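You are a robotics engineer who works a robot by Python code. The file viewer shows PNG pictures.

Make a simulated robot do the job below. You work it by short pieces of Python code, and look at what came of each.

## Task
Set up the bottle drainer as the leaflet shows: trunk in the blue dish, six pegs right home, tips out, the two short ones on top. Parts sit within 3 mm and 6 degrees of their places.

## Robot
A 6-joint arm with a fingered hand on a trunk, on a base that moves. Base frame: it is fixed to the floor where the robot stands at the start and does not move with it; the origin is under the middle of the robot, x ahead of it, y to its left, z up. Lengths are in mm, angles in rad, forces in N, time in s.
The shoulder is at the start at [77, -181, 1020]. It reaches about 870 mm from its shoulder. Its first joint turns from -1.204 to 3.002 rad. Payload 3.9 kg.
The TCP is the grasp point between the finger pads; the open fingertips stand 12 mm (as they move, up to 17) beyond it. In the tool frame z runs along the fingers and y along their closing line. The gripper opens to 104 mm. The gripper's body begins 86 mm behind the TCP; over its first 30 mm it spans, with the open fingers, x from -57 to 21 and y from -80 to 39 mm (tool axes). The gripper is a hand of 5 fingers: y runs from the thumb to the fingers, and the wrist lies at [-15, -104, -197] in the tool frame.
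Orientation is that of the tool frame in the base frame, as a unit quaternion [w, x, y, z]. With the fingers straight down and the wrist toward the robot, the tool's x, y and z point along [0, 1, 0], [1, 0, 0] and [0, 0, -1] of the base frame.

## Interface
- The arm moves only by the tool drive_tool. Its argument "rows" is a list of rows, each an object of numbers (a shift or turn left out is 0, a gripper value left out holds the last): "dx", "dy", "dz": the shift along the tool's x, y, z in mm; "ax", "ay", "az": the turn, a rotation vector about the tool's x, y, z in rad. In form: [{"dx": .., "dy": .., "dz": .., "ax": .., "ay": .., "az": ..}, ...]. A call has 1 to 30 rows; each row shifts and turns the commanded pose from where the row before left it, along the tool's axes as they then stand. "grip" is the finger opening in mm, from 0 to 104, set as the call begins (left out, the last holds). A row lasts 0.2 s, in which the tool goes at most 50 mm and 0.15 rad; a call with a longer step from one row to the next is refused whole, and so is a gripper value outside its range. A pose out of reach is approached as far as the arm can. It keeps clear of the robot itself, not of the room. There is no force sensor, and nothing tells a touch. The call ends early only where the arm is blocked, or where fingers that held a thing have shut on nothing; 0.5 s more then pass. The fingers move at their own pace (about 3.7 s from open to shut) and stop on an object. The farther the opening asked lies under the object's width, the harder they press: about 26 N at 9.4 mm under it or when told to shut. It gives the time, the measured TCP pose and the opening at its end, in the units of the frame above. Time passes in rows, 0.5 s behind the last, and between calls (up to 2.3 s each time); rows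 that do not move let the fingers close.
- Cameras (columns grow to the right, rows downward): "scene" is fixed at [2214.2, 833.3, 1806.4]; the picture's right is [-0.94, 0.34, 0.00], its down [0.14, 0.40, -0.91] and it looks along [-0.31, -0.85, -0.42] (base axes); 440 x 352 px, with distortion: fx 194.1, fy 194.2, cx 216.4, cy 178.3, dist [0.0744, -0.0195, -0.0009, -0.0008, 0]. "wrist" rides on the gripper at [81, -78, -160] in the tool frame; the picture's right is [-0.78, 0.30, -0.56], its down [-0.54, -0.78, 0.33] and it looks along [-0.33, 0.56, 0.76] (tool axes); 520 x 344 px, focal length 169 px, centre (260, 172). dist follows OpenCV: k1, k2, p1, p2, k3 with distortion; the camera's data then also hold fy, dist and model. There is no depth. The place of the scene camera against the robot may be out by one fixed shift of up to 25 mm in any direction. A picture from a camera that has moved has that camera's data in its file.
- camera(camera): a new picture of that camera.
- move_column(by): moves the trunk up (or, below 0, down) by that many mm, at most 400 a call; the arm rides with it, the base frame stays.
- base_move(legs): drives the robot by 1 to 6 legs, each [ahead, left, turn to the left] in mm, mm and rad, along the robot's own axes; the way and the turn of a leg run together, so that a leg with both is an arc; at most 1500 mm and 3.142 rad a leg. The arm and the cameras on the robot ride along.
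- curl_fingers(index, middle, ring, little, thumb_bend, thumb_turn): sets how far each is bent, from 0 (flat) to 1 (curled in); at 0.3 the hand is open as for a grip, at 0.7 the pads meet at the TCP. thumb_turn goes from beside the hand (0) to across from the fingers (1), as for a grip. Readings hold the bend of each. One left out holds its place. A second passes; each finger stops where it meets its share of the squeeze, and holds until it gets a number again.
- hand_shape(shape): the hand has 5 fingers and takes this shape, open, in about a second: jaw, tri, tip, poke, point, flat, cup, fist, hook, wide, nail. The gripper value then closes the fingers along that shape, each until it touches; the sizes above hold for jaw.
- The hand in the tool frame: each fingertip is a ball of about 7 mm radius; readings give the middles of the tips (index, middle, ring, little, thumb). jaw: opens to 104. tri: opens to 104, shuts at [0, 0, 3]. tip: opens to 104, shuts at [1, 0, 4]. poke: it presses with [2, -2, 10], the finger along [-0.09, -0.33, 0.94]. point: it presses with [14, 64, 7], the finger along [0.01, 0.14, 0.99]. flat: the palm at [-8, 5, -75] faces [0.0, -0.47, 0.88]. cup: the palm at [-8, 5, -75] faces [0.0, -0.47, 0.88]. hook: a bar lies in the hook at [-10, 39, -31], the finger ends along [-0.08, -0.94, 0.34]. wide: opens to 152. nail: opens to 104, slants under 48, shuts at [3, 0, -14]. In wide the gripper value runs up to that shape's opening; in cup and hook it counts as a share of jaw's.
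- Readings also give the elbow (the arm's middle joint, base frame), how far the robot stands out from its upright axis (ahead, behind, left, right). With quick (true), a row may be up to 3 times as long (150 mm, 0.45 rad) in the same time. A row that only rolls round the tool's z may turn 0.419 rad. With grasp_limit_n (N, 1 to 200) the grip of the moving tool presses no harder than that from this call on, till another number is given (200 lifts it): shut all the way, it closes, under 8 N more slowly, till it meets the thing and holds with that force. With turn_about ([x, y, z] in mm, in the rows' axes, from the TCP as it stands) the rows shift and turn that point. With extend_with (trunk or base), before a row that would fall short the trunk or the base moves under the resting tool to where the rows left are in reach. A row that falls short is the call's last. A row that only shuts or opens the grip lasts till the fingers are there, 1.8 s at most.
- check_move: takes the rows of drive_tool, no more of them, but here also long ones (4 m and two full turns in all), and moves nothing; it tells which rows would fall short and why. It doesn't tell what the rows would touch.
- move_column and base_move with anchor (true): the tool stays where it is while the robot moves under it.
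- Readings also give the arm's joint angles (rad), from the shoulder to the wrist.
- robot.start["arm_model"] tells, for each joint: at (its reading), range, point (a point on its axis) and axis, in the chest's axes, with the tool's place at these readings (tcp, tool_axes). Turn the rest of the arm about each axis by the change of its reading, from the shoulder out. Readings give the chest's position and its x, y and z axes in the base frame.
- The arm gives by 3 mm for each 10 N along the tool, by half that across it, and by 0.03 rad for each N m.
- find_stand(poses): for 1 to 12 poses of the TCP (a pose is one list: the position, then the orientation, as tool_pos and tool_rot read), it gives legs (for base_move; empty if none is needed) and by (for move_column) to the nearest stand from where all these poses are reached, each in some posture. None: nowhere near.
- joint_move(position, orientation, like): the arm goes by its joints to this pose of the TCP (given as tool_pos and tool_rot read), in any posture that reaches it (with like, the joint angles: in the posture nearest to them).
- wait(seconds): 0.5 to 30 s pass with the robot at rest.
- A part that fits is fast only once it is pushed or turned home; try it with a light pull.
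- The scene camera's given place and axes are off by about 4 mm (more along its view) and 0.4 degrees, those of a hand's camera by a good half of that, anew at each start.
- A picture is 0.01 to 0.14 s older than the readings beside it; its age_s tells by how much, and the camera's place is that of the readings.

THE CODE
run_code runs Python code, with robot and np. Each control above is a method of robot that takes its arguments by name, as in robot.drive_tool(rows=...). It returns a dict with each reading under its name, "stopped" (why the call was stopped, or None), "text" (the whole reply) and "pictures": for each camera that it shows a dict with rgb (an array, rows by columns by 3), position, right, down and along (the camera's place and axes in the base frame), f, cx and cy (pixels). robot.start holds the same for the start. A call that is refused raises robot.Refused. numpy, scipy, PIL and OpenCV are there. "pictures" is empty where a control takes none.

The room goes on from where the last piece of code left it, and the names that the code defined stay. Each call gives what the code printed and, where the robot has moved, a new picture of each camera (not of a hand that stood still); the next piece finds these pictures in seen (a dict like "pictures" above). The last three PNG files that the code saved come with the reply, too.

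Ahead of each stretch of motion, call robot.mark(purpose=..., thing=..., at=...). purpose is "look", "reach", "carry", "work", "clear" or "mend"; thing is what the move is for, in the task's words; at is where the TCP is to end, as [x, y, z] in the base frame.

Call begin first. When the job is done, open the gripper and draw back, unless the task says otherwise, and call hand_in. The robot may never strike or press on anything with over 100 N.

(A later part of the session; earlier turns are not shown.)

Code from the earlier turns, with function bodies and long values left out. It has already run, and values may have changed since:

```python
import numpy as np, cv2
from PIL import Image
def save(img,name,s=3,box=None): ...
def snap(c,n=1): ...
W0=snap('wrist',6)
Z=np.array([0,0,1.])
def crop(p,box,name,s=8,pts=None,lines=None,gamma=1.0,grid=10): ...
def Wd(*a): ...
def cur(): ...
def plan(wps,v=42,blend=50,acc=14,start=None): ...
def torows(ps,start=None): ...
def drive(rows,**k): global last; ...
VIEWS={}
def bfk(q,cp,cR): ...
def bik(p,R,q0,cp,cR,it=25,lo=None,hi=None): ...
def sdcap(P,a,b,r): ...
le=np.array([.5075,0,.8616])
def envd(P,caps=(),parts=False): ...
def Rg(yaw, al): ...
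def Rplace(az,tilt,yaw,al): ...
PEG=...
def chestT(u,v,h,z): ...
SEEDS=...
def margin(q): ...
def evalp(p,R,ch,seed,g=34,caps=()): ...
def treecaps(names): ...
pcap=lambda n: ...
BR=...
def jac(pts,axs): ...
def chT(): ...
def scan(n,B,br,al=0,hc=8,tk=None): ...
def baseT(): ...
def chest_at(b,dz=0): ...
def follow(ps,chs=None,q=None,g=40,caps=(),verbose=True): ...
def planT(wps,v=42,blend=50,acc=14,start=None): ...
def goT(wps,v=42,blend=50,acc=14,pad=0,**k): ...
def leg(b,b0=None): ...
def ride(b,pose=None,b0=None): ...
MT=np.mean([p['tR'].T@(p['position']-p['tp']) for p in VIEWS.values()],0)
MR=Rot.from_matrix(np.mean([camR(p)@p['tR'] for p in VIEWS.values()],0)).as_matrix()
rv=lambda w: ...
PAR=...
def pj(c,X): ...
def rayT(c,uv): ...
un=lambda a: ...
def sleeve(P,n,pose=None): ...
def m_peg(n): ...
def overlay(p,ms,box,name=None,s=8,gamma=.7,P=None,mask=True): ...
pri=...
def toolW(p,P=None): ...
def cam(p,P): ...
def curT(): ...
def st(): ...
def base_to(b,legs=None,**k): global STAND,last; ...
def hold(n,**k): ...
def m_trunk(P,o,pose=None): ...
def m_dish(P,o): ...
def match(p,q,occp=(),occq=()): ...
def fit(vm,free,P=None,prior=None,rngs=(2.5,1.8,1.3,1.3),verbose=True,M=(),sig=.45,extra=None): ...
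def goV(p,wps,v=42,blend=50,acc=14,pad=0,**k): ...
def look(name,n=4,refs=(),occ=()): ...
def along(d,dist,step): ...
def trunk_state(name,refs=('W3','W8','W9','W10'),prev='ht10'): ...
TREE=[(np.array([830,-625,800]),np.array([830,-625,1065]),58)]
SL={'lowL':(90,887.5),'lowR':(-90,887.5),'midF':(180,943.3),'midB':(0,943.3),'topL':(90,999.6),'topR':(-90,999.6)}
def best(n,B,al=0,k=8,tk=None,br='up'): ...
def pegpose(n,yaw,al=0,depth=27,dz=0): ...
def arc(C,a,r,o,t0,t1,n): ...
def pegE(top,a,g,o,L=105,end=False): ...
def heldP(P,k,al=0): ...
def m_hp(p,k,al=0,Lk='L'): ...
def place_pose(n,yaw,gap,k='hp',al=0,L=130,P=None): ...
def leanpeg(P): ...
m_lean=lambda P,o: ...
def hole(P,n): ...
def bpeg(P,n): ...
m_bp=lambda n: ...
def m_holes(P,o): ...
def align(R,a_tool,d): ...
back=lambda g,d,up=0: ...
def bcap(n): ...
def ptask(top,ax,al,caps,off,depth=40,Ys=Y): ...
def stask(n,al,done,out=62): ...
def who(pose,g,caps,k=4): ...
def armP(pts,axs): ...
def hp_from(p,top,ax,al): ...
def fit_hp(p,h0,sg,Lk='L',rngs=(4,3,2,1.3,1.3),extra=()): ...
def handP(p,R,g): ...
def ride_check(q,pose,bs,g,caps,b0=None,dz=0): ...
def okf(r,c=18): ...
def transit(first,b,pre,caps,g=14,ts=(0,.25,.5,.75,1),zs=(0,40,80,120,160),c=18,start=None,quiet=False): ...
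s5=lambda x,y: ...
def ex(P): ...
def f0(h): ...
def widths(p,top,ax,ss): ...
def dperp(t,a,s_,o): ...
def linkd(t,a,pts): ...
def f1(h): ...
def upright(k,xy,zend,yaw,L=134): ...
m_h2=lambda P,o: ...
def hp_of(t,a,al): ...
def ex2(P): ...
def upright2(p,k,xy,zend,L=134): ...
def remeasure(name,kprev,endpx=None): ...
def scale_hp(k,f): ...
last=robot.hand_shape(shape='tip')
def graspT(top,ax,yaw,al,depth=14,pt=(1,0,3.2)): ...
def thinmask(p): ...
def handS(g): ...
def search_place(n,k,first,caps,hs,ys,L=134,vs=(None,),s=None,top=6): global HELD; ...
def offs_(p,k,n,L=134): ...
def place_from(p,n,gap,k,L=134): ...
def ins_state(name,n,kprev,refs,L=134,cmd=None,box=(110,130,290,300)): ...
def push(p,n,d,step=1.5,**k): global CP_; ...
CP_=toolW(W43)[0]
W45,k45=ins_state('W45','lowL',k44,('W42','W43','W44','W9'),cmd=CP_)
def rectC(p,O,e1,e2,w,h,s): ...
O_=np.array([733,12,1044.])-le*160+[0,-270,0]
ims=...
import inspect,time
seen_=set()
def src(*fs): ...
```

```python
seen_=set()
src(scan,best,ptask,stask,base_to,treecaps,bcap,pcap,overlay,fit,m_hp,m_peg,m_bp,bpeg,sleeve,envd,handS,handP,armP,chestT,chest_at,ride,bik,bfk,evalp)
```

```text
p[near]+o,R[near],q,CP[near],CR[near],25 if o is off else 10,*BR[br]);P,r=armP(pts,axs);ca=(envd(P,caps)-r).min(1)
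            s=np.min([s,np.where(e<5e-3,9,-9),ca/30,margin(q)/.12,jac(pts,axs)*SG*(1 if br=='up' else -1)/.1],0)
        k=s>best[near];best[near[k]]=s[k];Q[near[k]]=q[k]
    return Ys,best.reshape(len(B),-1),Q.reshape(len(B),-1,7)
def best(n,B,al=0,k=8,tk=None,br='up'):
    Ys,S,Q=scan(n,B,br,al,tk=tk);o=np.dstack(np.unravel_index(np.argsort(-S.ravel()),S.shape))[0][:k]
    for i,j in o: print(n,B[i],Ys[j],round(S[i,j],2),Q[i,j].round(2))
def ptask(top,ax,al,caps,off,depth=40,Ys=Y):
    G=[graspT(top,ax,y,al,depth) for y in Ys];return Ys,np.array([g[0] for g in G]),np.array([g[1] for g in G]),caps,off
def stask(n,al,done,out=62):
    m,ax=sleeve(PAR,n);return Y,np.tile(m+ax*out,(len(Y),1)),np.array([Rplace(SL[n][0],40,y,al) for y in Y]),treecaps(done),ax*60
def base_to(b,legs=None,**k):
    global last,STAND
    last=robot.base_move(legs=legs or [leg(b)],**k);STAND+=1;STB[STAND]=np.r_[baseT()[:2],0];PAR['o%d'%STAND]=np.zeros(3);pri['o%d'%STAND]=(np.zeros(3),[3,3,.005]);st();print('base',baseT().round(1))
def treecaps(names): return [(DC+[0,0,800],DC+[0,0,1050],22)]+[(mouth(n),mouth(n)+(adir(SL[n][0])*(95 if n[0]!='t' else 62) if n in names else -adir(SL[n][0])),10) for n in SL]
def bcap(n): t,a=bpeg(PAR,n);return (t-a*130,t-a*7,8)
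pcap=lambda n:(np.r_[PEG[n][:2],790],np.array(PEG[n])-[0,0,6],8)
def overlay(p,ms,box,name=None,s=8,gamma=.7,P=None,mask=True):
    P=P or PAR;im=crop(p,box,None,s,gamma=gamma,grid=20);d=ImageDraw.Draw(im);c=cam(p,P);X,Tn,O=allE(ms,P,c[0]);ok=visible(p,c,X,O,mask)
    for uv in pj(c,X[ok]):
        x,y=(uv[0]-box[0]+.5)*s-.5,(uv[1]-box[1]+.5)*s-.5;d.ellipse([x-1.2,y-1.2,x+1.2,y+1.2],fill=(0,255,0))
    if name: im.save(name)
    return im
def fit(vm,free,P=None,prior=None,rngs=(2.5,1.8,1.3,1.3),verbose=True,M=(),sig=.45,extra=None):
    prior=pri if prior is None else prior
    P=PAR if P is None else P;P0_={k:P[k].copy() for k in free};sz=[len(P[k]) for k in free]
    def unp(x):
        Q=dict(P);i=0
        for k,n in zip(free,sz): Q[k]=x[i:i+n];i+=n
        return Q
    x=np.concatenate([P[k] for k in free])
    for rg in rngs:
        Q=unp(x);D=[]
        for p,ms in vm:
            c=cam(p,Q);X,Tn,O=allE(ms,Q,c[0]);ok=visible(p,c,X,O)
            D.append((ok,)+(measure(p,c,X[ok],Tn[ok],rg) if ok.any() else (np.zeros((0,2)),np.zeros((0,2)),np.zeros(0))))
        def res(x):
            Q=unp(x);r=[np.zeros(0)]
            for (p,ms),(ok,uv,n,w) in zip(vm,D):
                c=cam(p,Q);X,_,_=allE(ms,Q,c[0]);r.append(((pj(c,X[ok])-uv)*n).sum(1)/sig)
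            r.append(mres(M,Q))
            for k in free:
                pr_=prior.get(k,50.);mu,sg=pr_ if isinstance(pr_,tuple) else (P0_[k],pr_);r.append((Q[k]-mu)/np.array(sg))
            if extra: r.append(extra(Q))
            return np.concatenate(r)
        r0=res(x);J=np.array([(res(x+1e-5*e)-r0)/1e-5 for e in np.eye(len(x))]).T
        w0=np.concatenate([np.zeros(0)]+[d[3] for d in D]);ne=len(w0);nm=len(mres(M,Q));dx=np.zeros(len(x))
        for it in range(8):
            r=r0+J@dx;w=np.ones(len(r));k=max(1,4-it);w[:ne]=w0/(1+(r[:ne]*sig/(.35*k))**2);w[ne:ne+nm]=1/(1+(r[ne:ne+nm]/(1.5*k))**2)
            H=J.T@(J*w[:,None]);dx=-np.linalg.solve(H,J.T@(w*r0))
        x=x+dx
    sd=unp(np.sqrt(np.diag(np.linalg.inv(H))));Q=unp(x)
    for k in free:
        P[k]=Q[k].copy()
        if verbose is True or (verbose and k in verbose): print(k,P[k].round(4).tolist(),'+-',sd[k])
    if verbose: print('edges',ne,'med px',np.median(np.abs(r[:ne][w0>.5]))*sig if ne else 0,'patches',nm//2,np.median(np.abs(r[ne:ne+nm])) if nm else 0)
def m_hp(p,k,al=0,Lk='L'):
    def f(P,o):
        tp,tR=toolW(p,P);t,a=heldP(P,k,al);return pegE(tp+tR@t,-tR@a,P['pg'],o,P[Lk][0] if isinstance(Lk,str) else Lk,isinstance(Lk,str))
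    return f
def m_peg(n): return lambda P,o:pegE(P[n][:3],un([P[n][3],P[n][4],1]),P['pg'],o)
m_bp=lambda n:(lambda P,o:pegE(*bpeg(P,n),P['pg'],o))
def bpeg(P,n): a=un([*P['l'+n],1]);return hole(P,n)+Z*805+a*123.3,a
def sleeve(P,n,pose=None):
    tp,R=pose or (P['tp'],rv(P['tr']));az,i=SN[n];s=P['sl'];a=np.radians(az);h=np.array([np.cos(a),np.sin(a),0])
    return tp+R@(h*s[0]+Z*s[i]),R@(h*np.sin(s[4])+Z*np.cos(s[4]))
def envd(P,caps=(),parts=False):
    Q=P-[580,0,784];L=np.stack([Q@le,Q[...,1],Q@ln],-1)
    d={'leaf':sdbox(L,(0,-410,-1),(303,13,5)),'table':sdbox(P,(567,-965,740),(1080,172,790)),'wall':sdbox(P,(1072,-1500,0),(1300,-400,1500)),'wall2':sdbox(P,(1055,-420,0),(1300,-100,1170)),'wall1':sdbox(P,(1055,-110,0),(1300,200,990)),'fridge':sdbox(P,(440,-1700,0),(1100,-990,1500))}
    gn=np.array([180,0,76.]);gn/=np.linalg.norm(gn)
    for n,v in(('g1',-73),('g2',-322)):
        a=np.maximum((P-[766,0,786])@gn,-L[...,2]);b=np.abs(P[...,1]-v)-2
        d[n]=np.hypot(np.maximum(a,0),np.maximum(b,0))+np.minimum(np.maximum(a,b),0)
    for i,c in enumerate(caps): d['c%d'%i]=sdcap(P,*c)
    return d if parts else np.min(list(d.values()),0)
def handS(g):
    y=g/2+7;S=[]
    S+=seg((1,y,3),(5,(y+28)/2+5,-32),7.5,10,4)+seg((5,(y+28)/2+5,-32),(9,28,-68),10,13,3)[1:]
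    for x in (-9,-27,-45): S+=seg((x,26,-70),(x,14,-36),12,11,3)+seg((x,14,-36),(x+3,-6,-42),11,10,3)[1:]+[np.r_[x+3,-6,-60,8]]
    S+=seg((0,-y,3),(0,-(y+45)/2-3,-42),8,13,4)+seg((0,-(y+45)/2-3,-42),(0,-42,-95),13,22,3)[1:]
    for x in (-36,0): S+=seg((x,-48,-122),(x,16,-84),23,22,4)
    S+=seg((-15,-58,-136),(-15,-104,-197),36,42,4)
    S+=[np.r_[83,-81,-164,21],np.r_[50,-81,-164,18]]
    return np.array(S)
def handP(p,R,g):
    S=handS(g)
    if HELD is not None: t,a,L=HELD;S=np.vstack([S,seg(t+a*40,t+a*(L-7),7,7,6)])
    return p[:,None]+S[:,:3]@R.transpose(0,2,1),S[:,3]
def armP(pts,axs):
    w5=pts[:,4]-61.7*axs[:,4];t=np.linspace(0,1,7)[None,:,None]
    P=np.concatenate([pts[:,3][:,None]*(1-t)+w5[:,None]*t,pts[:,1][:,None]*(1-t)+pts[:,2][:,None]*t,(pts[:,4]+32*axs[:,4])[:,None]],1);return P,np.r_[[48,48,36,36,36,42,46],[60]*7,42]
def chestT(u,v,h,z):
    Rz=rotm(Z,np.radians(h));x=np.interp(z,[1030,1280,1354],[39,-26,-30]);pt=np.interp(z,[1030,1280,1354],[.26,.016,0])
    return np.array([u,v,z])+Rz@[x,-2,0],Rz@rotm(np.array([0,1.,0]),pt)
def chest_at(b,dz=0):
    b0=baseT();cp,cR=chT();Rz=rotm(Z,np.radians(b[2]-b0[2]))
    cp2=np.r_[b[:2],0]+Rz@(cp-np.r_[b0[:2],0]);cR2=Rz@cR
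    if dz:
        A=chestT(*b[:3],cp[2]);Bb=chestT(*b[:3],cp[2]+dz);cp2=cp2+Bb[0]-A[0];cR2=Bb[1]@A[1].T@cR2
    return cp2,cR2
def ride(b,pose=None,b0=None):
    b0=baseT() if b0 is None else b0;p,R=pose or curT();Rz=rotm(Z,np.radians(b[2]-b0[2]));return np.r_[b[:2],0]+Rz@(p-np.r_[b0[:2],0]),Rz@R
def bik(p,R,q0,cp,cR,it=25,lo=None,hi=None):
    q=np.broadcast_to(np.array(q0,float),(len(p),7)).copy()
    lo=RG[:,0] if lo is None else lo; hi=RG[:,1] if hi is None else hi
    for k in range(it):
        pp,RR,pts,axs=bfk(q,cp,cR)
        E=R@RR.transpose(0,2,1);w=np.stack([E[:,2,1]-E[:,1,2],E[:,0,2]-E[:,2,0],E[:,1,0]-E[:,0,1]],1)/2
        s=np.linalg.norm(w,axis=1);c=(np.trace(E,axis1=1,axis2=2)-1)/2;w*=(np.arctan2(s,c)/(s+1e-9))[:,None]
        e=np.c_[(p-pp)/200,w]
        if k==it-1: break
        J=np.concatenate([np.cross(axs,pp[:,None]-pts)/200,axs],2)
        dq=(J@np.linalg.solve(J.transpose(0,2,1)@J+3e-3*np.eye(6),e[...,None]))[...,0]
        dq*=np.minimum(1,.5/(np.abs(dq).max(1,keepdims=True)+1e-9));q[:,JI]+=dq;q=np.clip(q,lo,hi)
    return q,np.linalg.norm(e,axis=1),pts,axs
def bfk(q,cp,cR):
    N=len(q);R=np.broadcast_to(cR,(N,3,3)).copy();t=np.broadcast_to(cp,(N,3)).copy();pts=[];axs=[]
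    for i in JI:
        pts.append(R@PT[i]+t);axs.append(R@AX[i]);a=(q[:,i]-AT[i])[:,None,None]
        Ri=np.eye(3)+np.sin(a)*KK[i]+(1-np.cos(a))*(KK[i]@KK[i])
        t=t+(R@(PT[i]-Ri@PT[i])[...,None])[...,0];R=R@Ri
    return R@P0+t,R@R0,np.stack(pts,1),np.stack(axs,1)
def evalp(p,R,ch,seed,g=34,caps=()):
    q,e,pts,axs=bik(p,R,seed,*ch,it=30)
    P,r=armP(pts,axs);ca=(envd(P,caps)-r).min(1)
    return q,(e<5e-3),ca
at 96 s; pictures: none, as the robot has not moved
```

```python
src(toolW,cam,pj,rayT,crop,snap,save,st,cur,match,thinmask,widths,plan,margin,jac,m_trunk,m_dish)
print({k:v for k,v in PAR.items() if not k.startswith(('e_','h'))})
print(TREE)
ps_=snap('scene',8);crop(ps_,(120,60,340,240),'s.png',5)
crop(snap('wrist',4),(0,0,520,344),'w.png',2)
```

```text
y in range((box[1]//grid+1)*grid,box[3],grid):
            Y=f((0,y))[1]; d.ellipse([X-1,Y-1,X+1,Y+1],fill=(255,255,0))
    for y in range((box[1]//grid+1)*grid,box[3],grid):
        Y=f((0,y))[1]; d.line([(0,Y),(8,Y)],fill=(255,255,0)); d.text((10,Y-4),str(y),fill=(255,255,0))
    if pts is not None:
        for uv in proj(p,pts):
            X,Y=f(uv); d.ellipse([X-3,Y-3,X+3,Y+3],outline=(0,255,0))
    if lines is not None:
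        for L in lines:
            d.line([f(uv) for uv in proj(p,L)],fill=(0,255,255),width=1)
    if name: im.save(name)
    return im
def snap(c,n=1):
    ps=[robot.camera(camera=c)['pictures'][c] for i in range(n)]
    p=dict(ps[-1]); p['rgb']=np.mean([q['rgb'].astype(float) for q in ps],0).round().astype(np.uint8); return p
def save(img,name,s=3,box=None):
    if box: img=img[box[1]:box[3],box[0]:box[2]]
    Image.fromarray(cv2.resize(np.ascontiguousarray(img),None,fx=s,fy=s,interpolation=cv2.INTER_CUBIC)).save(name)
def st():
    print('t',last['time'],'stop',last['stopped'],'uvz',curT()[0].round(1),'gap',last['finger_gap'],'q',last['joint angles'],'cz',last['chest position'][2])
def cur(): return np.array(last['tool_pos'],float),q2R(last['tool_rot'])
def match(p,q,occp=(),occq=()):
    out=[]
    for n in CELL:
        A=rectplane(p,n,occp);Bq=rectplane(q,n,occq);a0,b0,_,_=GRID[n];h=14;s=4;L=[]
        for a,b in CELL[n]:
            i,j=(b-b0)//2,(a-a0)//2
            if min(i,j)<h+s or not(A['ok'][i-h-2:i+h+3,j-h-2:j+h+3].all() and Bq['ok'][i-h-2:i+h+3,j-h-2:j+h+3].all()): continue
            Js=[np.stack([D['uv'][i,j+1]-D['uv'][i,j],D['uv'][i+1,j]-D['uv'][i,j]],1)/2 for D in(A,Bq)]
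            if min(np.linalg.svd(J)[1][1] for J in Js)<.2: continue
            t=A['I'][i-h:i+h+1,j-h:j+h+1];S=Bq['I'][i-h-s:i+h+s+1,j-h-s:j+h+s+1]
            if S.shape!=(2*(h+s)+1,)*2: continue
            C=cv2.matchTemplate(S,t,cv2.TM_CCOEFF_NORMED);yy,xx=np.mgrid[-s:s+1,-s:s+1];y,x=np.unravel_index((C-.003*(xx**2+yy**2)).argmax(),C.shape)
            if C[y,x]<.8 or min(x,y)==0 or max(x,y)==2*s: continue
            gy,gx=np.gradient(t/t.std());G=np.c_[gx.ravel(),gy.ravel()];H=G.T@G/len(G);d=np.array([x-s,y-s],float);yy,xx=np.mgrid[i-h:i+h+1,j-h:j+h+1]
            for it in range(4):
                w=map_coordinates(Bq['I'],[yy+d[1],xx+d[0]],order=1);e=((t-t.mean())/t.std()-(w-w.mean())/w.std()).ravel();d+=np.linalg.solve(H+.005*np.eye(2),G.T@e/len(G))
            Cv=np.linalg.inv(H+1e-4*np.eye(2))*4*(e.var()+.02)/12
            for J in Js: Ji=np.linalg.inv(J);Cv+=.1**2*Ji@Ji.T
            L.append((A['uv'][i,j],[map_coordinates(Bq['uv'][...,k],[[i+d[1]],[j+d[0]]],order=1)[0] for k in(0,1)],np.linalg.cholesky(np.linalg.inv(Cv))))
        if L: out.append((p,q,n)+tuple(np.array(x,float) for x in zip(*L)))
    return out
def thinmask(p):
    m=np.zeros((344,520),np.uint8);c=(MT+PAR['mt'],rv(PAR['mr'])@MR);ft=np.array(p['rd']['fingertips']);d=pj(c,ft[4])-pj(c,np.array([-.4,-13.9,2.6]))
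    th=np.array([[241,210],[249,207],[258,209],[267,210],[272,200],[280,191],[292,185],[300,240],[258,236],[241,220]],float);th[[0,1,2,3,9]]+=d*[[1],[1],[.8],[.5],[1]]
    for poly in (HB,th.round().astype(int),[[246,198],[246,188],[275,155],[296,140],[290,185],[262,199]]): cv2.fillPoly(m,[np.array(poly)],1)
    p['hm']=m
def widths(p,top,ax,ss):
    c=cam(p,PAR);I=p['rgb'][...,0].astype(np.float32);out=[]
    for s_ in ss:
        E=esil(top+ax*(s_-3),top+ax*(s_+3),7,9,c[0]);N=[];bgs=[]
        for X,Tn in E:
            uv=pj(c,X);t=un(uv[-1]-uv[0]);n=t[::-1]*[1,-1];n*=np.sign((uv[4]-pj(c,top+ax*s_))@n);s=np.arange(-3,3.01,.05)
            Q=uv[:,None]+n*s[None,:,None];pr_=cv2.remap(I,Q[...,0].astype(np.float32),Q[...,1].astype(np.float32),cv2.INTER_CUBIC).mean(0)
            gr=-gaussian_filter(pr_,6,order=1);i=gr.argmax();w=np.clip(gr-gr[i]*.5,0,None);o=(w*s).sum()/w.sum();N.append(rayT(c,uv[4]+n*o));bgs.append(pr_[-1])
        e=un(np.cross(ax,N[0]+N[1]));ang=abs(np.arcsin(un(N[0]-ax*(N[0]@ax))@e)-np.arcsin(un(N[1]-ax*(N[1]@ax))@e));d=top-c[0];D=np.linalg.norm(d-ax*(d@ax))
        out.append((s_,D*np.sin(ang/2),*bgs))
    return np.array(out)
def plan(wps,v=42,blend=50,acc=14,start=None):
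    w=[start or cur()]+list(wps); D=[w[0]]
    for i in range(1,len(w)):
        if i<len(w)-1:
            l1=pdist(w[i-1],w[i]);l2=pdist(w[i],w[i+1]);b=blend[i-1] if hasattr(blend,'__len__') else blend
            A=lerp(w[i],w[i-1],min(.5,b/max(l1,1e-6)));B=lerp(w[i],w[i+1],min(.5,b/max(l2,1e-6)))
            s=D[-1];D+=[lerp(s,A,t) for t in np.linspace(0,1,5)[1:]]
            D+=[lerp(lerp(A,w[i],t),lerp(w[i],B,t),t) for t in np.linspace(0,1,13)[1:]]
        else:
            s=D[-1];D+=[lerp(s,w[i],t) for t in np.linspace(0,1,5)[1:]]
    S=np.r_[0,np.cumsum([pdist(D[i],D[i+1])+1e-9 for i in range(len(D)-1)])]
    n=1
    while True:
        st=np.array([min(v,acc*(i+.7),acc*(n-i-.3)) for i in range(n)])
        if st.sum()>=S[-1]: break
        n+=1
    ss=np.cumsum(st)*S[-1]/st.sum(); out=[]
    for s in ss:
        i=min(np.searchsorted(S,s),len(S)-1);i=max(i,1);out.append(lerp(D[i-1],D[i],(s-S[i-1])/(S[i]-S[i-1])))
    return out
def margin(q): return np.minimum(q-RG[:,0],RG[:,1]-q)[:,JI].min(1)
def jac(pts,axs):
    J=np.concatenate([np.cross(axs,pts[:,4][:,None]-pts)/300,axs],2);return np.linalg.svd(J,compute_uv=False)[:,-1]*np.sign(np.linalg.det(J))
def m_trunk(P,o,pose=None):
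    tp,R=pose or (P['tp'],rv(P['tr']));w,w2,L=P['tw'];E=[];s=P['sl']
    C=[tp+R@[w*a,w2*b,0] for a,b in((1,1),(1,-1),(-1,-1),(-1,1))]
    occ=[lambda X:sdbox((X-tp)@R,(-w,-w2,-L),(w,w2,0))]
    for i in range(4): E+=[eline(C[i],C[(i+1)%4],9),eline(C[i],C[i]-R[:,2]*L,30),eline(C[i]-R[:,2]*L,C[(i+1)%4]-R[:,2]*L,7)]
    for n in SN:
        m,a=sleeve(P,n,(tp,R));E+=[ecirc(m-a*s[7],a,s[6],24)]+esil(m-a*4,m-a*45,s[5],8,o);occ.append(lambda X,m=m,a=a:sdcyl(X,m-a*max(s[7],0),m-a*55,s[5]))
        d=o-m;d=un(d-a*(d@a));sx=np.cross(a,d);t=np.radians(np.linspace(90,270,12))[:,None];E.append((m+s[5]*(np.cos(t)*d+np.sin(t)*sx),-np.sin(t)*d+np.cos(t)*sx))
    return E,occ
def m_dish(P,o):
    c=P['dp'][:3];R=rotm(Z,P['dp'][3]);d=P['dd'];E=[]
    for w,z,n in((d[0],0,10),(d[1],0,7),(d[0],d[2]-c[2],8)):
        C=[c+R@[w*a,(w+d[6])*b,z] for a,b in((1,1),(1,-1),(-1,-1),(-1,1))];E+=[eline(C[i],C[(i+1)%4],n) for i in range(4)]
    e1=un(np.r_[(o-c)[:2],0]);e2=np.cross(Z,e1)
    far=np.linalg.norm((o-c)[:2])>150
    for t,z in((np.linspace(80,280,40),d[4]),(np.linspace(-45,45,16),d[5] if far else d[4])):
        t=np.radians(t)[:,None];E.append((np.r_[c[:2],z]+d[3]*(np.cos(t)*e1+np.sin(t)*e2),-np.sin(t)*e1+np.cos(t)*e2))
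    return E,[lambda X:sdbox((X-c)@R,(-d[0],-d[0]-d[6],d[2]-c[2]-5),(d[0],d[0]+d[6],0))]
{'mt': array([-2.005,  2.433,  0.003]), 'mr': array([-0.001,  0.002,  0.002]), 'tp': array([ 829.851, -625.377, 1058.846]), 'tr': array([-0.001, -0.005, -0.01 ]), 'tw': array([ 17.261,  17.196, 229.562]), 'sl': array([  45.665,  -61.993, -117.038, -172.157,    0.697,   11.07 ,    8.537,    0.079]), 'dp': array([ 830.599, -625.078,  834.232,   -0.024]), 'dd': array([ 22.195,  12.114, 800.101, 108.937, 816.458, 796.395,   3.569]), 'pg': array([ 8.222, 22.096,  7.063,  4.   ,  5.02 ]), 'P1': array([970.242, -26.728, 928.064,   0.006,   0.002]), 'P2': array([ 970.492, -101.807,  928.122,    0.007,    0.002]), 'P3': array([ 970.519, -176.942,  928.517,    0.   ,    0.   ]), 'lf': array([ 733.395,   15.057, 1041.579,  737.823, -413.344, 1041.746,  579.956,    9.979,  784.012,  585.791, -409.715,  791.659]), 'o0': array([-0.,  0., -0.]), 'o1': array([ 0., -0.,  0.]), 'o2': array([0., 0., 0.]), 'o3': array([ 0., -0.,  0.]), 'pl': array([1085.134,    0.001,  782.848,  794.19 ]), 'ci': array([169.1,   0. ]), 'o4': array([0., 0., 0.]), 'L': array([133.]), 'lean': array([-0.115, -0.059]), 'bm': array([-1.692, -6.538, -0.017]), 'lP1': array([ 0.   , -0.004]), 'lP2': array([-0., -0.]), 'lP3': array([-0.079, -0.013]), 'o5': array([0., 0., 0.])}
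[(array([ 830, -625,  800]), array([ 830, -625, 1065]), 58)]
at 96 s; pictures: s.png, w.png
```

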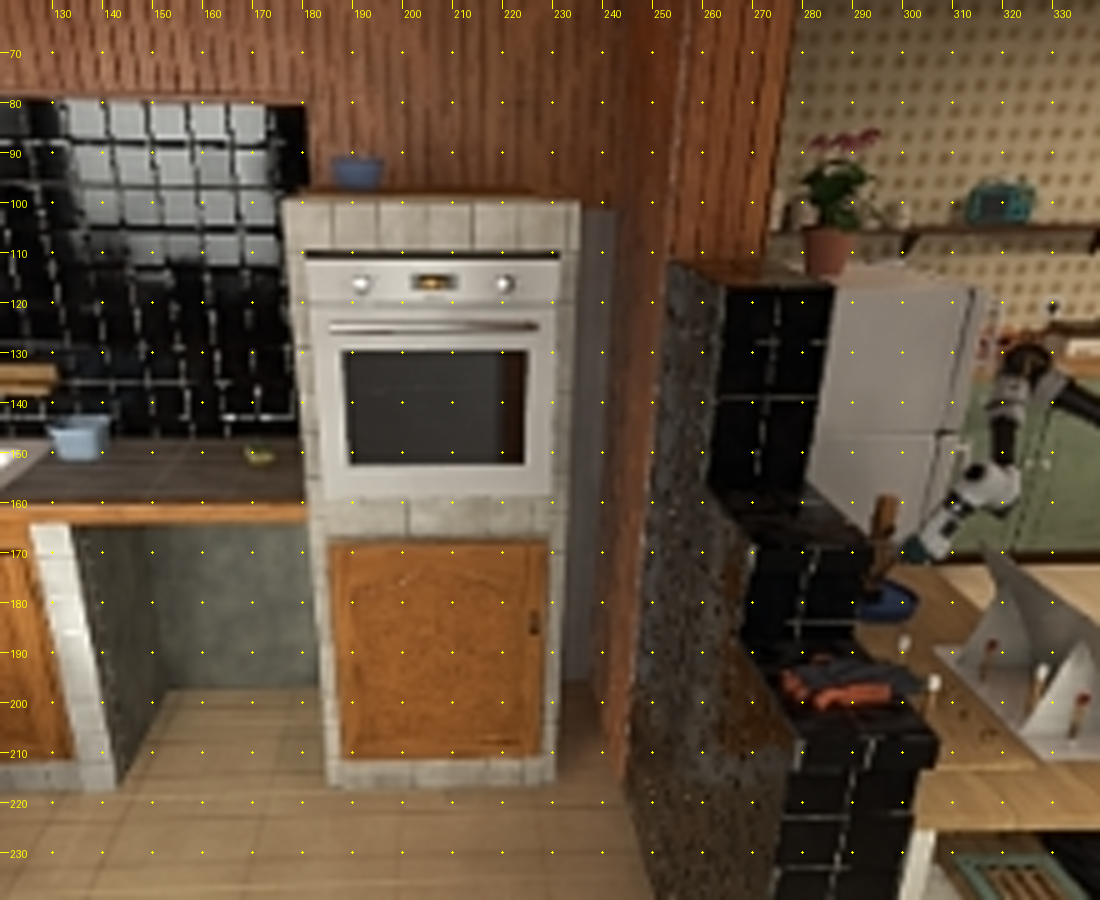

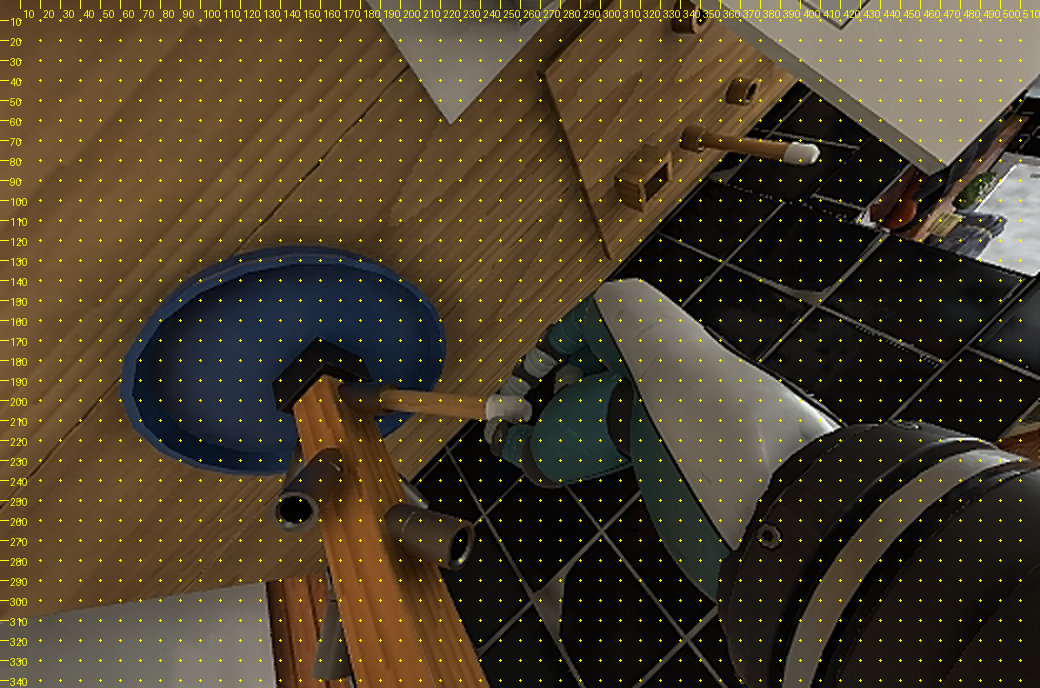

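```python
ax=sleeve(PAR,'lowL')[1];print(curT()[0],CP_,(curT()[0]-CP_)@ax)
robot.mark(purpose='work',thing='long peg',at=Wd(*(CP_-ax*11)).tolist())
push(W45,'lowL',11,step=2,grip=0,grasp_limit_n=20)
W46,k46=ins_state('W46','lowL',k45,('W42','W43','W44','W9'),cmd=CP_)
```

```text
[ 829.394 -516.911  961.332] [ 830.837 -517.998  962.122] 0.08881591286635906
t 97.9 stop None uvz [ 830.4 -519.5  956.6] gap 10.0 q [-0.504, 2.072, 0.0, 2.257, 0.73, -0.859, 0.072] cz 1198.8
e_W46 [0.6939, -0.9692, 2.0254, -0.0016, -0.0027, 0.0002] +- [0.065 0.095 0.089 0.    0.    0.   ]
edges 0 med px 0 patches 107 0.6548689698397557
hpW46 [1.1753, 1.0024, 14.3759, 0.0342, -0.023] +- [0.784 0.436 0.575 0.01  0.006]
tp [829.854, -625.3041, 1058.9966] +- [0.386 0.3   0.173]
tr [-0.0003, -0.0017, -0.0099] +- [0.002 0.002 0.002]
edges 368 med px 0.18458242799504812 patches 0 0
depth 29.6 dish [ 830.533 -625.117  834.232   -0.028] arm gives 6.69 [0.317 4.569 4.894]
at 98 s; pictures: scene, wrist, a.png
```

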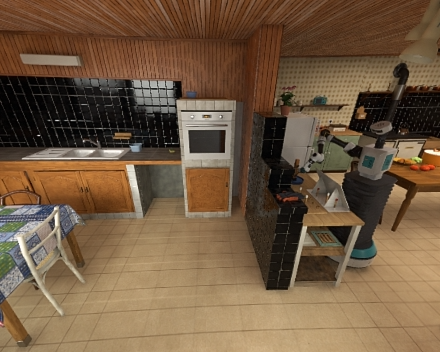

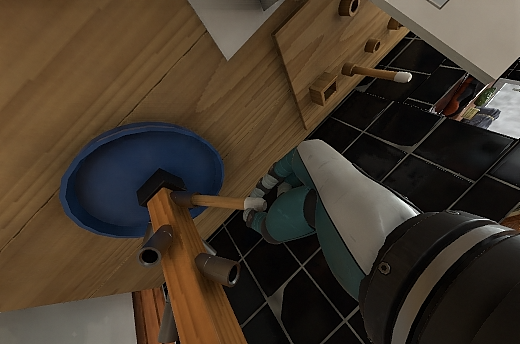

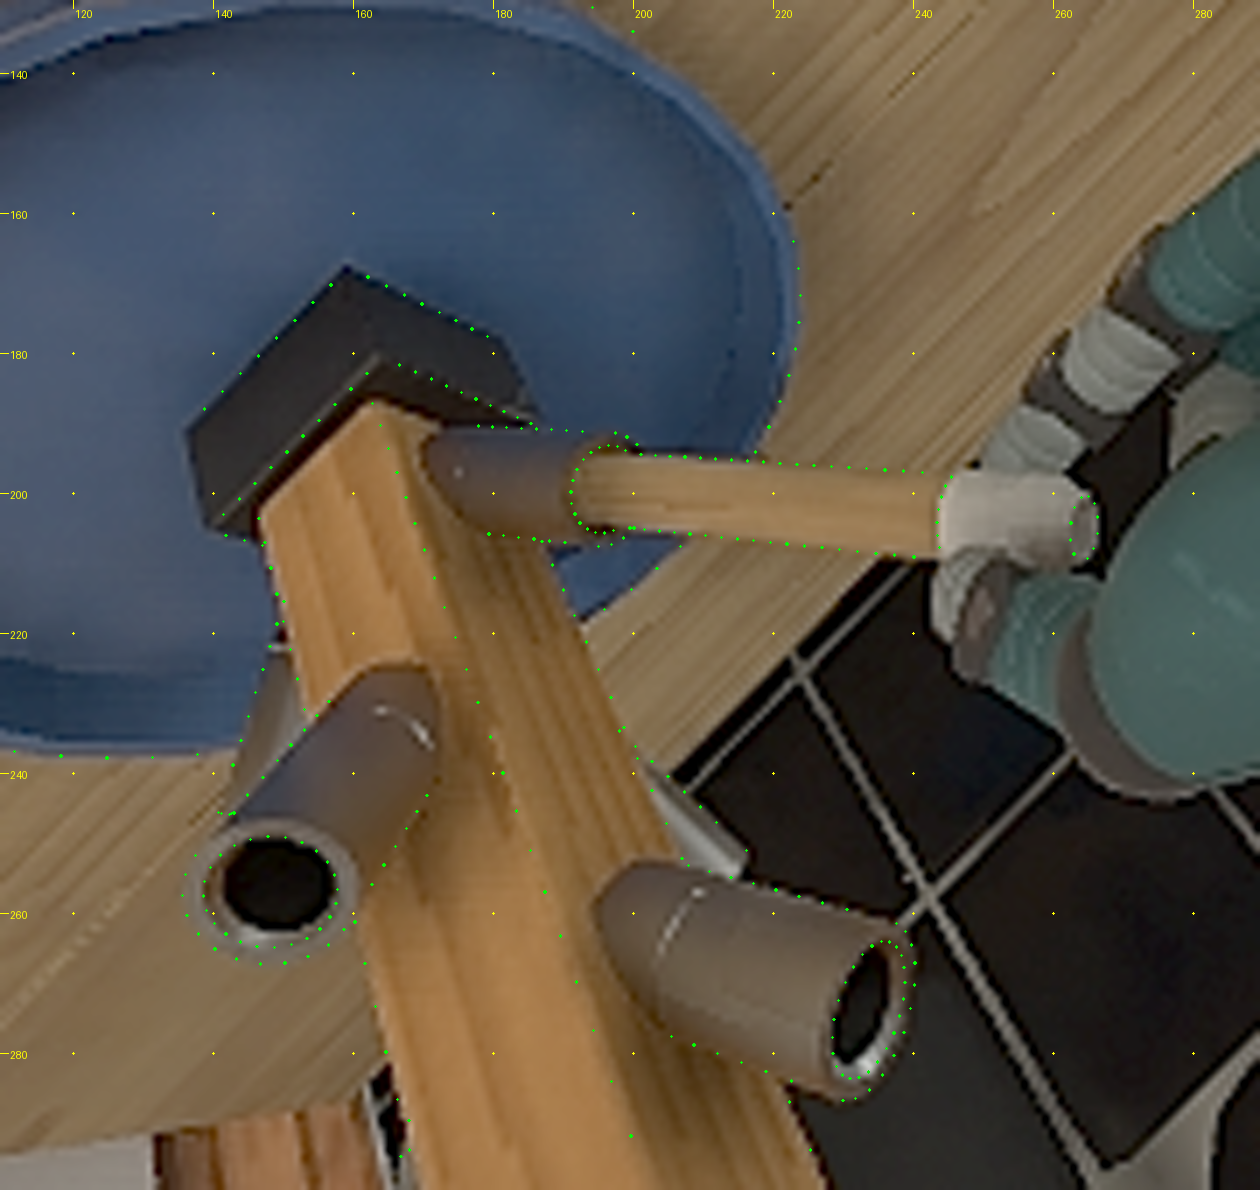

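```python
seen_=set();src(scan)
HELD=None
DONE=['lowL']
cz=last['chest position'][2]
B=[(260,v,h,cz) for v in (-380,-340,-300,-250,-200) for h in range(20,76,5)]
for al in (30,40,45):
    top,ax=bpeg(PAR,'P3');tk=ptask(top,ax,al,[bcap('P1')]+treecaps(DONE),ax*45,14)
    print('al',al);best('P3',B,al,6,tk)
B2=[(260,v,h,cz) for v in (-420,-380,-340,-300,-250) for h in range(-10,36,5)]
for al in (30,40,45):
    print('al',al);best('lowR',B2,al,6,stask('lowR',al,DONE,90))
```

```text
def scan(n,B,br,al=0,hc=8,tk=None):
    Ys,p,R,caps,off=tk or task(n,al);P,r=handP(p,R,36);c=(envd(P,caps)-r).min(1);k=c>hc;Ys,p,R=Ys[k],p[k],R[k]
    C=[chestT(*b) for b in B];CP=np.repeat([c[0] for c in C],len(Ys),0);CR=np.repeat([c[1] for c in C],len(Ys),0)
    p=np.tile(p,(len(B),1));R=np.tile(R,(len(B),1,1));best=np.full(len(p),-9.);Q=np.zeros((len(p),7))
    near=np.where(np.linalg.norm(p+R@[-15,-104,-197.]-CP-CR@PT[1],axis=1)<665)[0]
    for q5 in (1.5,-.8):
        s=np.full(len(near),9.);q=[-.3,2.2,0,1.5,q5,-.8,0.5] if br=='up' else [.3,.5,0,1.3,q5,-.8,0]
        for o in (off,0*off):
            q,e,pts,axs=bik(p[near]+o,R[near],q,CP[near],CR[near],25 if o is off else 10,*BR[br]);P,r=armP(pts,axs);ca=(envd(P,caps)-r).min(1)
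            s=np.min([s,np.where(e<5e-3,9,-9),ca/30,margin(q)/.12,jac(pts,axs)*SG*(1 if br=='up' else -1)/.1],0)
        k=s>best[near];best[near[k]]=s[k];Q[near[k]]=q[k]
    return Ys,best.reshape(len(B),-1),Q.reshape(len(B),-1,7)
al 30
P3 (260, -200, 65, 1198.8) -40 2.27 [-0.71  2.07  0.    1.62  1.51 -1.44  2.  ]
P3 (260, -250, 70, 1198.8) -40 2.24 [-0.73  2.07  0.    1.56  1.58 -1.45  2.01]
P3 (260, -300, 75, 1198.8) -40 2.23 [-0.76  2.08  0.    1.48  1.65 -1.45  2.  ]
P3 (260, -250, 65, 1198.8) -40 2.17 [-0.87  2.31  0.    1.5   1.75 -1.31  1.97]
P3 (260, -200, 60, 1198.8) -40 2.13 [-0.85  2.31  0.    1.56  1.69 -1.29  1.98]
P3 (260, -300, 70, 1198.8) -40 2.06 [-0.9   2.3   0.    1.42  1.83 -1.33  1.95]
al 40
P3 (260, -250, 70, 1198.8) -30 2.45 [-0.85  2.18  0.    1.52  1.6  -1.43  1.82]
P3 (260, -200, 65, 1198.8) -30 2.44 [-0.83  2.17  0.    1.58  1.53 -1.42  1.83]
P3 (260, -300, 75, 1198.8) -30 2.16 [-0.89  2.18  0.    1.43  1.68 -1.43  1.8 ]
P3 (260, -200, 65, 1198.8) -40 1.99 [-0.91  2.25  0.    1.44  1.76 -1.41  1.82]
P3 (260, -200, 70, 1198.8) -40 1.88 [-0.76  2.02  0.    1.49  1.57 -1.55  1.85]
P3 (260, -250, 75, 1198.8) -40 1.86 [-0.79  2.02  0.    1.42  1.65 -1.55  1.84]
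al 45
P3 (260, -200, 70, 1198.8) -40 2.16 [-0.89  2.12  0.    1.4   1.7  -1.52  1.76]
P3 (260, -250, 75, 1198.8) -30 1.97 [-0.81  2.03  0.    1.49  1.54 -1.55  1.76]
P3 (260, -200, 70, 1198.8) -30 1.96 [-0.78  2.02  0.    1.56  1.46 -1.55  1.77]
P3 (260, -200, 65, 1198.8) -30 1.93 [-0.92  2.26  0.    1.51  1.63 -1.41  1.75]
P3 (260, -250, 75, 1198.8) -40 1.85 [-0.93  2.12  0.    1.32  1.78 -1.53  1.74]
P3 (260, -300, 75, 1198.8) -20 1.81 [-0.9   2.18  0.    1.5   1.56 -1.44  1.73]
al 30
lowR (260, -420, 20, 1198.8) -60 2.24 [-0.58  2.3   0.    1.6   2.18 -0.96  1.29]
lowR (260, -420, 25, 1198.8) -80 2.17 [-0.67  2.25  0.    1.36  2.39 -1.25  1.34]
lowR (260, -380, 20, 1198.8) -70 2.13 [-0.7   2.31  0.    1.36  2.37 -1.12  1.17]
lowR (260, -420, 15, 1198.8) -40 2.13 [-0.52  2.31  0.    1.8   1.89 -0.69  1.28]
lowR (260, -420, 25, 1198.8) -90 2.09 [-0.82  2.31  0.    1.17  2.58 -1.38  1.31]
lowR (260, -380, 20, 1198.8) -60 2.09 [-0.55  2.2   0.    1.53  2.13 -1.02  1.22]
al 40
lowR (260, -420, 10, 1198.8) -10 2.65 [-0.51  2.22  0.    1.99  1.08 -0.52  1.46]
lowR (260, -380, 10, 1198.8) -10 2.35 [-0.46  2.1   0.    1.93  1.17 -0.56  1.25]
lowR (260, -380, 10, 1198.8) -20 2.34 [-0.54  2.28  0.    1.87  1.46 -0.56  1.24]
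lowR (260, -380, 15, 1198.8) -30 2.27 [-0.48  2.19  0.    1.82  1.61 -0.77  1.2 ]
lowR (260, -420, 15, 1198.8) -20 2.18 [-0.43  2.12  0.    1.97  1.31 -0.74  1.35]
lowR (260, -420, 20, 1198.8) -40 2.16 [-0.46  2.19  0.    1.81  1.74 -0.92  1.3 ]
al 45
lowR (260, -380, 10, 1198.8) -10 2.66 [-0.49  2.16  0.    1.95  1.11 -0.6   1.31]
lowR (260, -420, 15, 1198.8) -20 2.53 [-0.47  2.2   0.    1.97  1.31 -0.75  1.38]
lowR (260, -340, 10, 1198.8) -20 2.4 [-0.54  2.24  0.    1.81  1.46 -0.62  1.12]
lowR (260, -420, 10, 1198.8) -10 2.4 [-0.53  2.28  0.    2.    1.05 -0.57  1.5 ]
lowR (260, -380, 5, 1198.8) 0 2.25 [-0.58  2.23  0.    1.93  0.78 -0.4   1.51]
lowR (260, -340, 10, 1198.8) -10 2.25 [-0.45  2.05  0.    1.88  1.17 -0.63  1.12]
at 98 s; pictures: none, as the robot has not moved
```

```python
def search_pick(top,ax,al,first,caps,capsT,hs,ys,vs=(None,),s=None,n=6,pre=45,g=34,lift=45):
    global HELD;HELD=None;res=[]
    for v in vs:
      for h in hs:
        b=np.r_[baseT()[:2],h] if v is None else np.array([260,v,h],float)
        Ys,S,Q=scan('x',[tuple(b)+(last['chest position'][2],)],'up',tk=ptask(top,ax,al,caps,ax*lift,14,np.array(ys)))
        for y,s_ in zip(Ys,S[0]):
            if s_<1.1: continue
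            G=graspT(top,ax,y,al);A=back(G,pre)
            o=transit(first,b,[A],caps+capsT,g=g,start=s,quiet=True,ts=(0,.3,.6,.9),zs=(0,50,100,150),c=14)
            if not o: continue
            r=follow(planT([G,(G[0]+ax*lift,G[1])],start=A,v=15,blend=1),chest_at(b),o[0][-1],g=g,caps=caps,verbose=False)
            if okf(r,8): res.append((o[0][0]-25*min(r['sig'],.25)-.15*min(r['hand'],25)+abs(h-baseT()[2])*.15,b,y,o[0],r))
    res.sort(key=lambda x:x[0])
    for c,b,y,o,r in res[:n]: print(round(c,1),b.round(),y,o[:7],{k:round(float(r[k]),2) for k in('marg','sig','arm','hand')},r['q'].round(2))
    return res
p0=toolW(W46);axL=sleeve(PAR,'lowL')[1]
out1=(p0[0]+axL*30-p0[1][:,2]*15,p0[1])
who(out1,34,treecaps(DONE))
t0=time.time()
top,ax=bpeg(PAR,'P3')
RS=search_pick(top,ax,40,[(out1[0]+axL*5,out1[1])],[bcap('P1')]+treecaps([]),[],range(40,60,3),range(50,111,10),vs=(None,),s=out1)
print(time.time()-t0)
```

```text
[(21, 'leaf', [0.0, -5.0, -97.0]), (27, 'c1', [0.0, -24.0, 3.0]), (51, 'c5', [0.0, -24.0, 3.0]), (84, 'c0', [0.0, -24.0, 3.0])]
0.1286020278930664
at 98 s; pictures: none, as the robot has not moved
```

```python
def table(tkf,hs,v,als,thr=1.,u=260,z=None,br='up',hc=8):
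    for al in als:
        B=[(u,v,h,z or cz) for h in hs];Ys,S,Q=scan('x',B,br,tk=tkf(al),hc=hc);s=[]
        for j,y in enumerate(Ys):
            i=S[:,j].argmax()
            if S[i,j]>thr: s.append('%d:h%d(%.1f)'%(y,hs[i],S[i,j]))
        print('v',v,'al',al,' '.join(s))
for n,o in (('P3','P1'),('P1','P3')):
    top,ax=bpeg(PAR,n);print(n)
    table(lambda al:ptask(top,ax,al,([bcap(o)] if n=='P3' else [])+treecaps(DONE),ax*45,14),list(range(20,86,2)),-297,(20,30,35,40,45,50))
print('lowR')
for v in(-297,-380): table(lambda al:stask('lowR',al,DONE,90),list(range(-20,50,2)),v,(20,30,35,40,45,50))
```

```text
P3
v -297 al 20 -60:h68(1.6) -50:h68(2.3) -40:h70(2.2) -30:h66(1.6) -20:h62(1.2) 40:h46(1.1) 50:h46(1.5) 60:h48(1.7) 70:h52(1.2)
v -297 al 30 -50:h78(1.7) -40:h72(2.4) -30:h72(2.0) -20:h68(1.4) 60:h44(1.3) 70:h44(1.7)
v -297 al 35 -50:h80(1.5) -40:h76(2.3) -30:h72(2.2) -20:h72(1.5) 70:h44(1.3) 80:h46(1.3)
v -297 al 40 -40:h78(2.1) -30:h76(2.4) -20:h70(1.6) 80:h46(1.0)
v -297 al 45 -40:h82(1.7) -30:h78(2.0) -20:h74(1.8) -10:h78(1.0)
v -297 al 50 -40:h84(1.1) -30:h82(1.8) -20:h80(1.9) -10:h76(1.2) 110:h42(1.4)
P1
v -297 al 20 -40:h84(1.1) -30:h84(2.2) -20:h80(2.1) -10:h80(1.6) 0:h76(1.4) 10:h70(1.2) 20:h68(1.2) 30:h66(1.4) 40:h64(1.6) 50:h62(2.0) 60:h64(2.2) 70:h68(1.7) 80:h68(1.4) 90:h68(1.1)
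v -297 al 30 -20:h84(1.3) -10:h84(1.9) 0:h82(1.2) 50:h62(1.3) 60:h62(1.7) 70:h62(2.1) 80:h68(1.4)
v -297 al 35 -10:h84(1.5) 0:h78(1.3) 60:h62(1.3) 70:h60(2.0) 80:h66(1.6)
v -297 al 40 0:h84(1.3) 70:h60(1.6) 80:h60(2.0)
v -297 al 45 70:h60(1.2) 80:h62(1.5) 90:h62(1.4)
v -297 al 50 90:h66(1.3) 100:h54(1.2)
lowR
v -297 al 20 -80:h18(1.4) -70:h14(1.8) -60:h12(1.9) -50:h10(1.9) -40:h8(1.6) -30:h6(1.5) -20:h6(1.1)
v -297 al 30 -70:h18(1.5) -60:h16(1.8) -50:h14(1.9) -40:h10(1.8) -30:h12(1.6) -20:h10(1.4) -10:h8(1.1)
v -297 al 35 -70:h20(1.4) -60:h16(1.9) -50:h14(1.9) -40:h12(2.0) -30:h12(1.8) -20:h10(1.7) -10:h8(1.4) 0:h8(1.1)
v -297 al 40 -70:h24(1.3) -60:h18(1.8) -50:h20(1.7) -40:h16(1.8) -30:h12(2.0) -20:h10(1.9) -10:h8(1.8) 0:h6(1.5) 10:h6(1.2)
v -297 al 45 -70:h26(1.2) -60:h20(1.7) -50:h22(1.5) -40:h20(1.6) -30:h14(1.9) -20:h10(2.1) -10:h8(2.1) 0:h6(2.1) 10:h6(1.5)
v -297 al 50 -70:h28(1.1) -60:h20(1.6) -50:h24(1.3) -40:h22(1.3) -30:h16(1.6) -20:h10(2.1) -10:h8(2.5) 0:h6(2.4) 10:h4(1.5)
v -380 al 20 -110:h26(1.4) -100:h24(1.8) -90:h20(2.0) -80:h20(2.1) -70:h18(2.1) -60:h16(2.0) -50:h14(1.9) -40:h12(1.7) -30:h12(1.5) -20:h10(1.3)
v -380 al 30 -100:h28(1.2) -90:h24(1.8) -80:h22(2.1) -70:h20(2.1) -60:h18(2.2) -50:h16(2.2) -40:h14(2.1) -30:h12(2.0) -20:h10(1.9) -10:h10(1.7) 0:h8(1.5)
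v -380 al 35 -90:h26(1.5) -80:h24(2.0) -70:h22(2.2) -60:h22(2.1) -50:h18(2.1) -40:h16(2.2) -30:h12(2.2) -20:h10(2.1) -10:h8(2.0) 0:h8(2.0) 10:h6(1.1)
v -380 al 40 -90:h30(1.3) -80:h26(1.9) -70:h24(2.1) -60:h24(1.9) -50:h22(1.9) -40:h18(2.0) -30:h14(2.4) -20:h12(2.3) -10:h8(2.4) 0:h8(2.2) 10:h6(1.4)
v -380 al 45 -90:h34(1.0) -80:h28(1.7) -70:h26(2.0) -60:h26(1.7) -50:h24(1.6) -40:h20(1.8) -30:h16(2.1) -20:h12(2.6) -10:h10(2.7) 0:h8(2.4) 10:h6(1.6)
v -380 al 50 -80:h30(1.6) -70:h26(2.0) -60:h28(1.5) -50:h26(1.4) -40:h22(1.5) -30:h18(1.9) -20:h14(2.5) -10:h10(2.9) 0:h6(2.7) 10:h6(1.9) 20:h6(1.1)
at 98 s; pictures: none, as the robot has not moved
```

```python
top,ax=bpeg(PAR,'P3')
RS=search_pick(top,ax,30,[(out1[0]+axL*5,out1[1])],[bcap('P1')]+treecaps(DONE),[bcap('P3')],range(42,54,2),range(55,81,5),vs=(None,),s=out1,pre=45)
for y in (-60,-40,-20,0):
    P_=place_pose('lowR',y,10,k46,30,134);c=(P_[0]+P_[1]@(MT+PAR['mt']),P_[1]@MR);m,a=sleeve(PAR,'lowR');d=c[0]-m
    print(y,c[0].round(),'view angle to axis',np.degrees(np.arccos(un(d)@a)).round(),'px',pj(c,m).round(), 'ray clear',min(min(sdcap((m+d*t)[None],*cp)[0] for i,cp in enumerate(treecaps(DONE)) if i!=2) for t in np.linspace(0,1,40)).round())
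```

```text
-60 [ 921. -705. 1152.] view angle to axis 37.0 px [522. 357.] ray clear 24.0
-40 [ 866. -687. 1167.] view angle to axis 37.0 px [340. 297.] ray clear 6.0
-20 [ 807. -685. 1168.] view angle to axis 37.0 px [237. 263.] ray clear 2.0
0 [ 750. -698. 1157.] view angle to axis 37.0 px [141. 223.] ray clear 24.0
at 98 s; pictures: none, as the robot has not moved
```

```python
caps=[bcap('P1'),bcap('P3')]+treecaps(DONE)
for h,y in((44,68),(46,68),(48,70),(46,60)):
    b=np.r_[baseT()[:2],h];G=graspT(top,ax,y,30);A=back(G,45);print(h,y);who(G,34,[bcap('P1')]);who(A,34,caps)
    inv=ride(baseT(),A,b);print('inv',inv[0].round())
    for dz in(0,80):
        m=(out1[0]+Z*(dz+1),out1[1]);r1=follow(planT([m],start=out1),g=34,caps=caps)
        print('ride',ride_check(r1['q'],m,[baseT()+(b-baseT())*t for t in np.linspace(0,1,14)],34,caps))
        r2=follow(planT([A],start=ride(b,m)),chest_at(b),r1['q'],g=34,caps=caps)
    r3=follow(planT([G,(G[0]+ax*45,G[1])],start=A,v=15,blend=1),chest_at(b),r2['q'],g=34,caps=[bcap('P1')])
```

```text
44 68
[(33, 'leaf', [83.0, -81.0, -164.0]), (66, 'wall2', [-45.0, 14.0, -36.0]), (93, 'wall1', [-45.0, 20.0, -53.0]), (100, 'c0', [5.0, 31.0, -32.0])]
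[(-5, 'leaf', [83.0, -81.0, -164.0]), (30, 'c1', [0.0, -24.0, 3.0]), (89, 'wall2', [-45.0, 14.0, -36.0]), (109, 'wall1', [-45.0, 14.0, -36.0])]
inv [ 929. -443.  954.]
{'err': 0.0, 'marg': 0.218, 'sig': 0.287, 'arm': 86.658, 'hand': 21.209, 'dq': 0.156} q [-0.44  2.23  0.    2.29  0.84 -0.82  0.14]
ride 18.786678355212377
{'err': 0.0, 'marg': 0.23, 'sig': 0.227, 'arm': 24.564, 'hand': -14.168, 'dq': 0.235} q [-0.75  2.33  0.    1.84  0.05 -0.46  1.61]
{'err': 0.0, 'marg': 0.197, 'sig': 0.287, 'arm': 91.179, 'hand': 22.886, 'dq': 0.159} q [-0.21  2.32  0.    2.31  1.18 -0.8  -0.08]
ride 58.48822538112725
{'err': 0.0, 'marg': 0.21, 'sig': 0.227, 'arm': 33.874, 'hand': -7.394, 'dq': 0.274} q [-0.75  2.33  0.    1.84  0.05 -0.46  1.61]
{'err': 0.0, 'marg': 0.216, 'sig': 0.186, 'arm': 39.38, 'hand': 1.637, 'dq': 0.091} q [-0.74  2.31  0.    1.78  0.06 -0.39  1.58]
46 68
[(33, 'leaf', [83.0, -81.0, -164.0]), (66, 'wall2', [-45.0, 14.0, -36.0]), (93, 'wall1', [-45.0, 20.0, -53.0]), (100, 'c0', [5.0, 31.0, -32.0])]
[(-5, 'leaf', [83.0, -81.0, -164.0]), (30, 'c1', [0.0, -24.0, 3.0]), (89, 'wall2', [-45.0, 14.0, -36.0]), (109, 'wall1', [-45.0, 14.0, -36.0])]
inv [ 923. -466.  954.]
{'err': 0.0, 'marg': 0.218, 'sig': 0.287, 'arm': 86.658, 'hand': 21.209, 'dq': 0.156} q [-0.44  2.23  0.    2.29  0.84 -0.82  0.14]
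ride 18.842510648348533
{'err': 0.0, 'marg': 0.229, 'sig': 0.228, 'arm': 21.288, 'hand': -14.696, 'dq': 0.216} q [-0.72  2.25  0.    1.88  0.11 -0.49  1.49]
{'err': 0.0, 'marg': 0.197, 'sig': 0.287, 'arm': 91.179, 'hand': 22.886, 'dq': 0.159} q [-0.21  2.32  0.    2.31  1.18 -0.8  -0.08]
ride 58.48822538112725
{'err': 0.0, 'marg': 0.209, 'sig': 0.228, 'arm': 28.358, 'hand': -7.466, 'dq': 0.256} q [-0.72  2.25  0.    1.88  0.11 -0.49  1.49]
{'err': 0.0, 'marg': 0.298, 'sig': 0.192, 'arm': 32.48, 'hand': 1.637, 'dq': 0.096} q [-0.71  2.22  0.    1.82  0.14 -0.43  1.44]
48 70
[(34, 'leaf', [83.0, -81.0, -164.0]), (66, 'wall2', [-45.0, 14.0, -36.0]), (93, 'wall1', [-45.0, 20.0, -53.0]), (101, 'c0', [5.0, 31.0, -32.0])]
[(-5, 'leaf', [83.0, -81.0, -164.0]), (30, 'c1', [0.0, -24.0, 3.0]), (90, 'wall2', [-45.0, 14.0, -36.0]), (110, 'wall1', [-45.0, 14.0, -36.0])]
inv [ 916. -490.  954.]
{'err': 0.0, 'marg': 0.218, 'sig': 0.287, 'arm': 86.658, 'hand': 21.209, 'dq': 0.156} q [-0.44  2.23  0.    2.29  0.84 -0.82  0.14]
ride 18.944219899844317
{'err': 0.0, 'marg': 0.228, 'sig': 0.207, 'arm': 17.442, 'hand': -14.64, 'dq': 0.196} q [-0.67  2.13  0.    1.91  0.15 -0.51  1.34]
{'err': 0.0, 'marg': 0.197, 'sig': 0.287, 'arm': 91.179, 'hand': 22.886, 'dq': 0.159} q [-0.21  2.32  0.    2.31  1.18 -0.8  -0.08]
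ride 58.48822538112725
{'err': 0.0, 'marg': 0.208, 'sig': 0.207, 'arm': 23.354, 'hand': -7.106, 'dq': 0.238} q [-0.67  2.13  0.    1.91  0.15 -0.51  1.34]
{'err': 0.0, 'marg': 0.361, 'sig': 0.175, 'arm': 27.463, 'hand': 2.098, 'dq': 0.113} q [-0.66  2.11  0.    1.85  0.19 -0.44  1.28]
46 60
[(32, 'leaf', [83.0, -81.0, -164.0]), (65, 'wall2', [-45.0, 14.0, -36.0]), (92, 'wall1', [-45.0, 26.0, -70.0]), (99, 'c0', [5.0, 31.0, -32.0])]
[(-5, 'leaf', [83.0, -81.0, -164.0]), (30, 'c1', [0.0, -24.0, 3.0]), (88, 'wall2', [-45.0, 14.0, -36.0]), (107, 'c0', [4.0, 29.0, -20.0])]
inv [ 926. -464.  955.]
{'err': 0.0, 'marg': 0.218, 'sig': 0.287, 'arm': 86.658, 'hand': 21.209, 'dq': 0.156} q [-0.44  2.23  0.    2.29  0.84 -0.82  0.14]
ride 18.842510648348533
{'err': 0.0, 'marg': 0.227, 'sig': 0.288, 'arm': 20.24, 'hand': -16.259, 'dq': 0.192} q [-0.74  2.34  0.    1.89  0.24 -0.59  1.58]
{'err': 0.0, 'marg': 0.197, 'sig': 0.287, 'arm': 91.179, 'hand': 22.886, 'dq': 0.159} q [-0.21  2.32  0.    2.31  1.18 -0.8  -0.08]
ride 58.48822538112725
{'err': 0.0, 'marg': 0.208, 'sig': 0.293, 'arm': 23.605, 'hand': -8.39, 'dq': 0.226} q [-0.74  2.34  0.    1.89  0.24 -0.59  1.58]
{'err': 0.0, 'marg': 0.23, 'sig': 0.274, 'arm': 23.923, 'hand': 1.835, 'dq': 0.069} q [-0.73  2.3   0.    1.85  0.26 -0.54  1.51]
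at 98 s; pictures: none, as the robot has not moved
```

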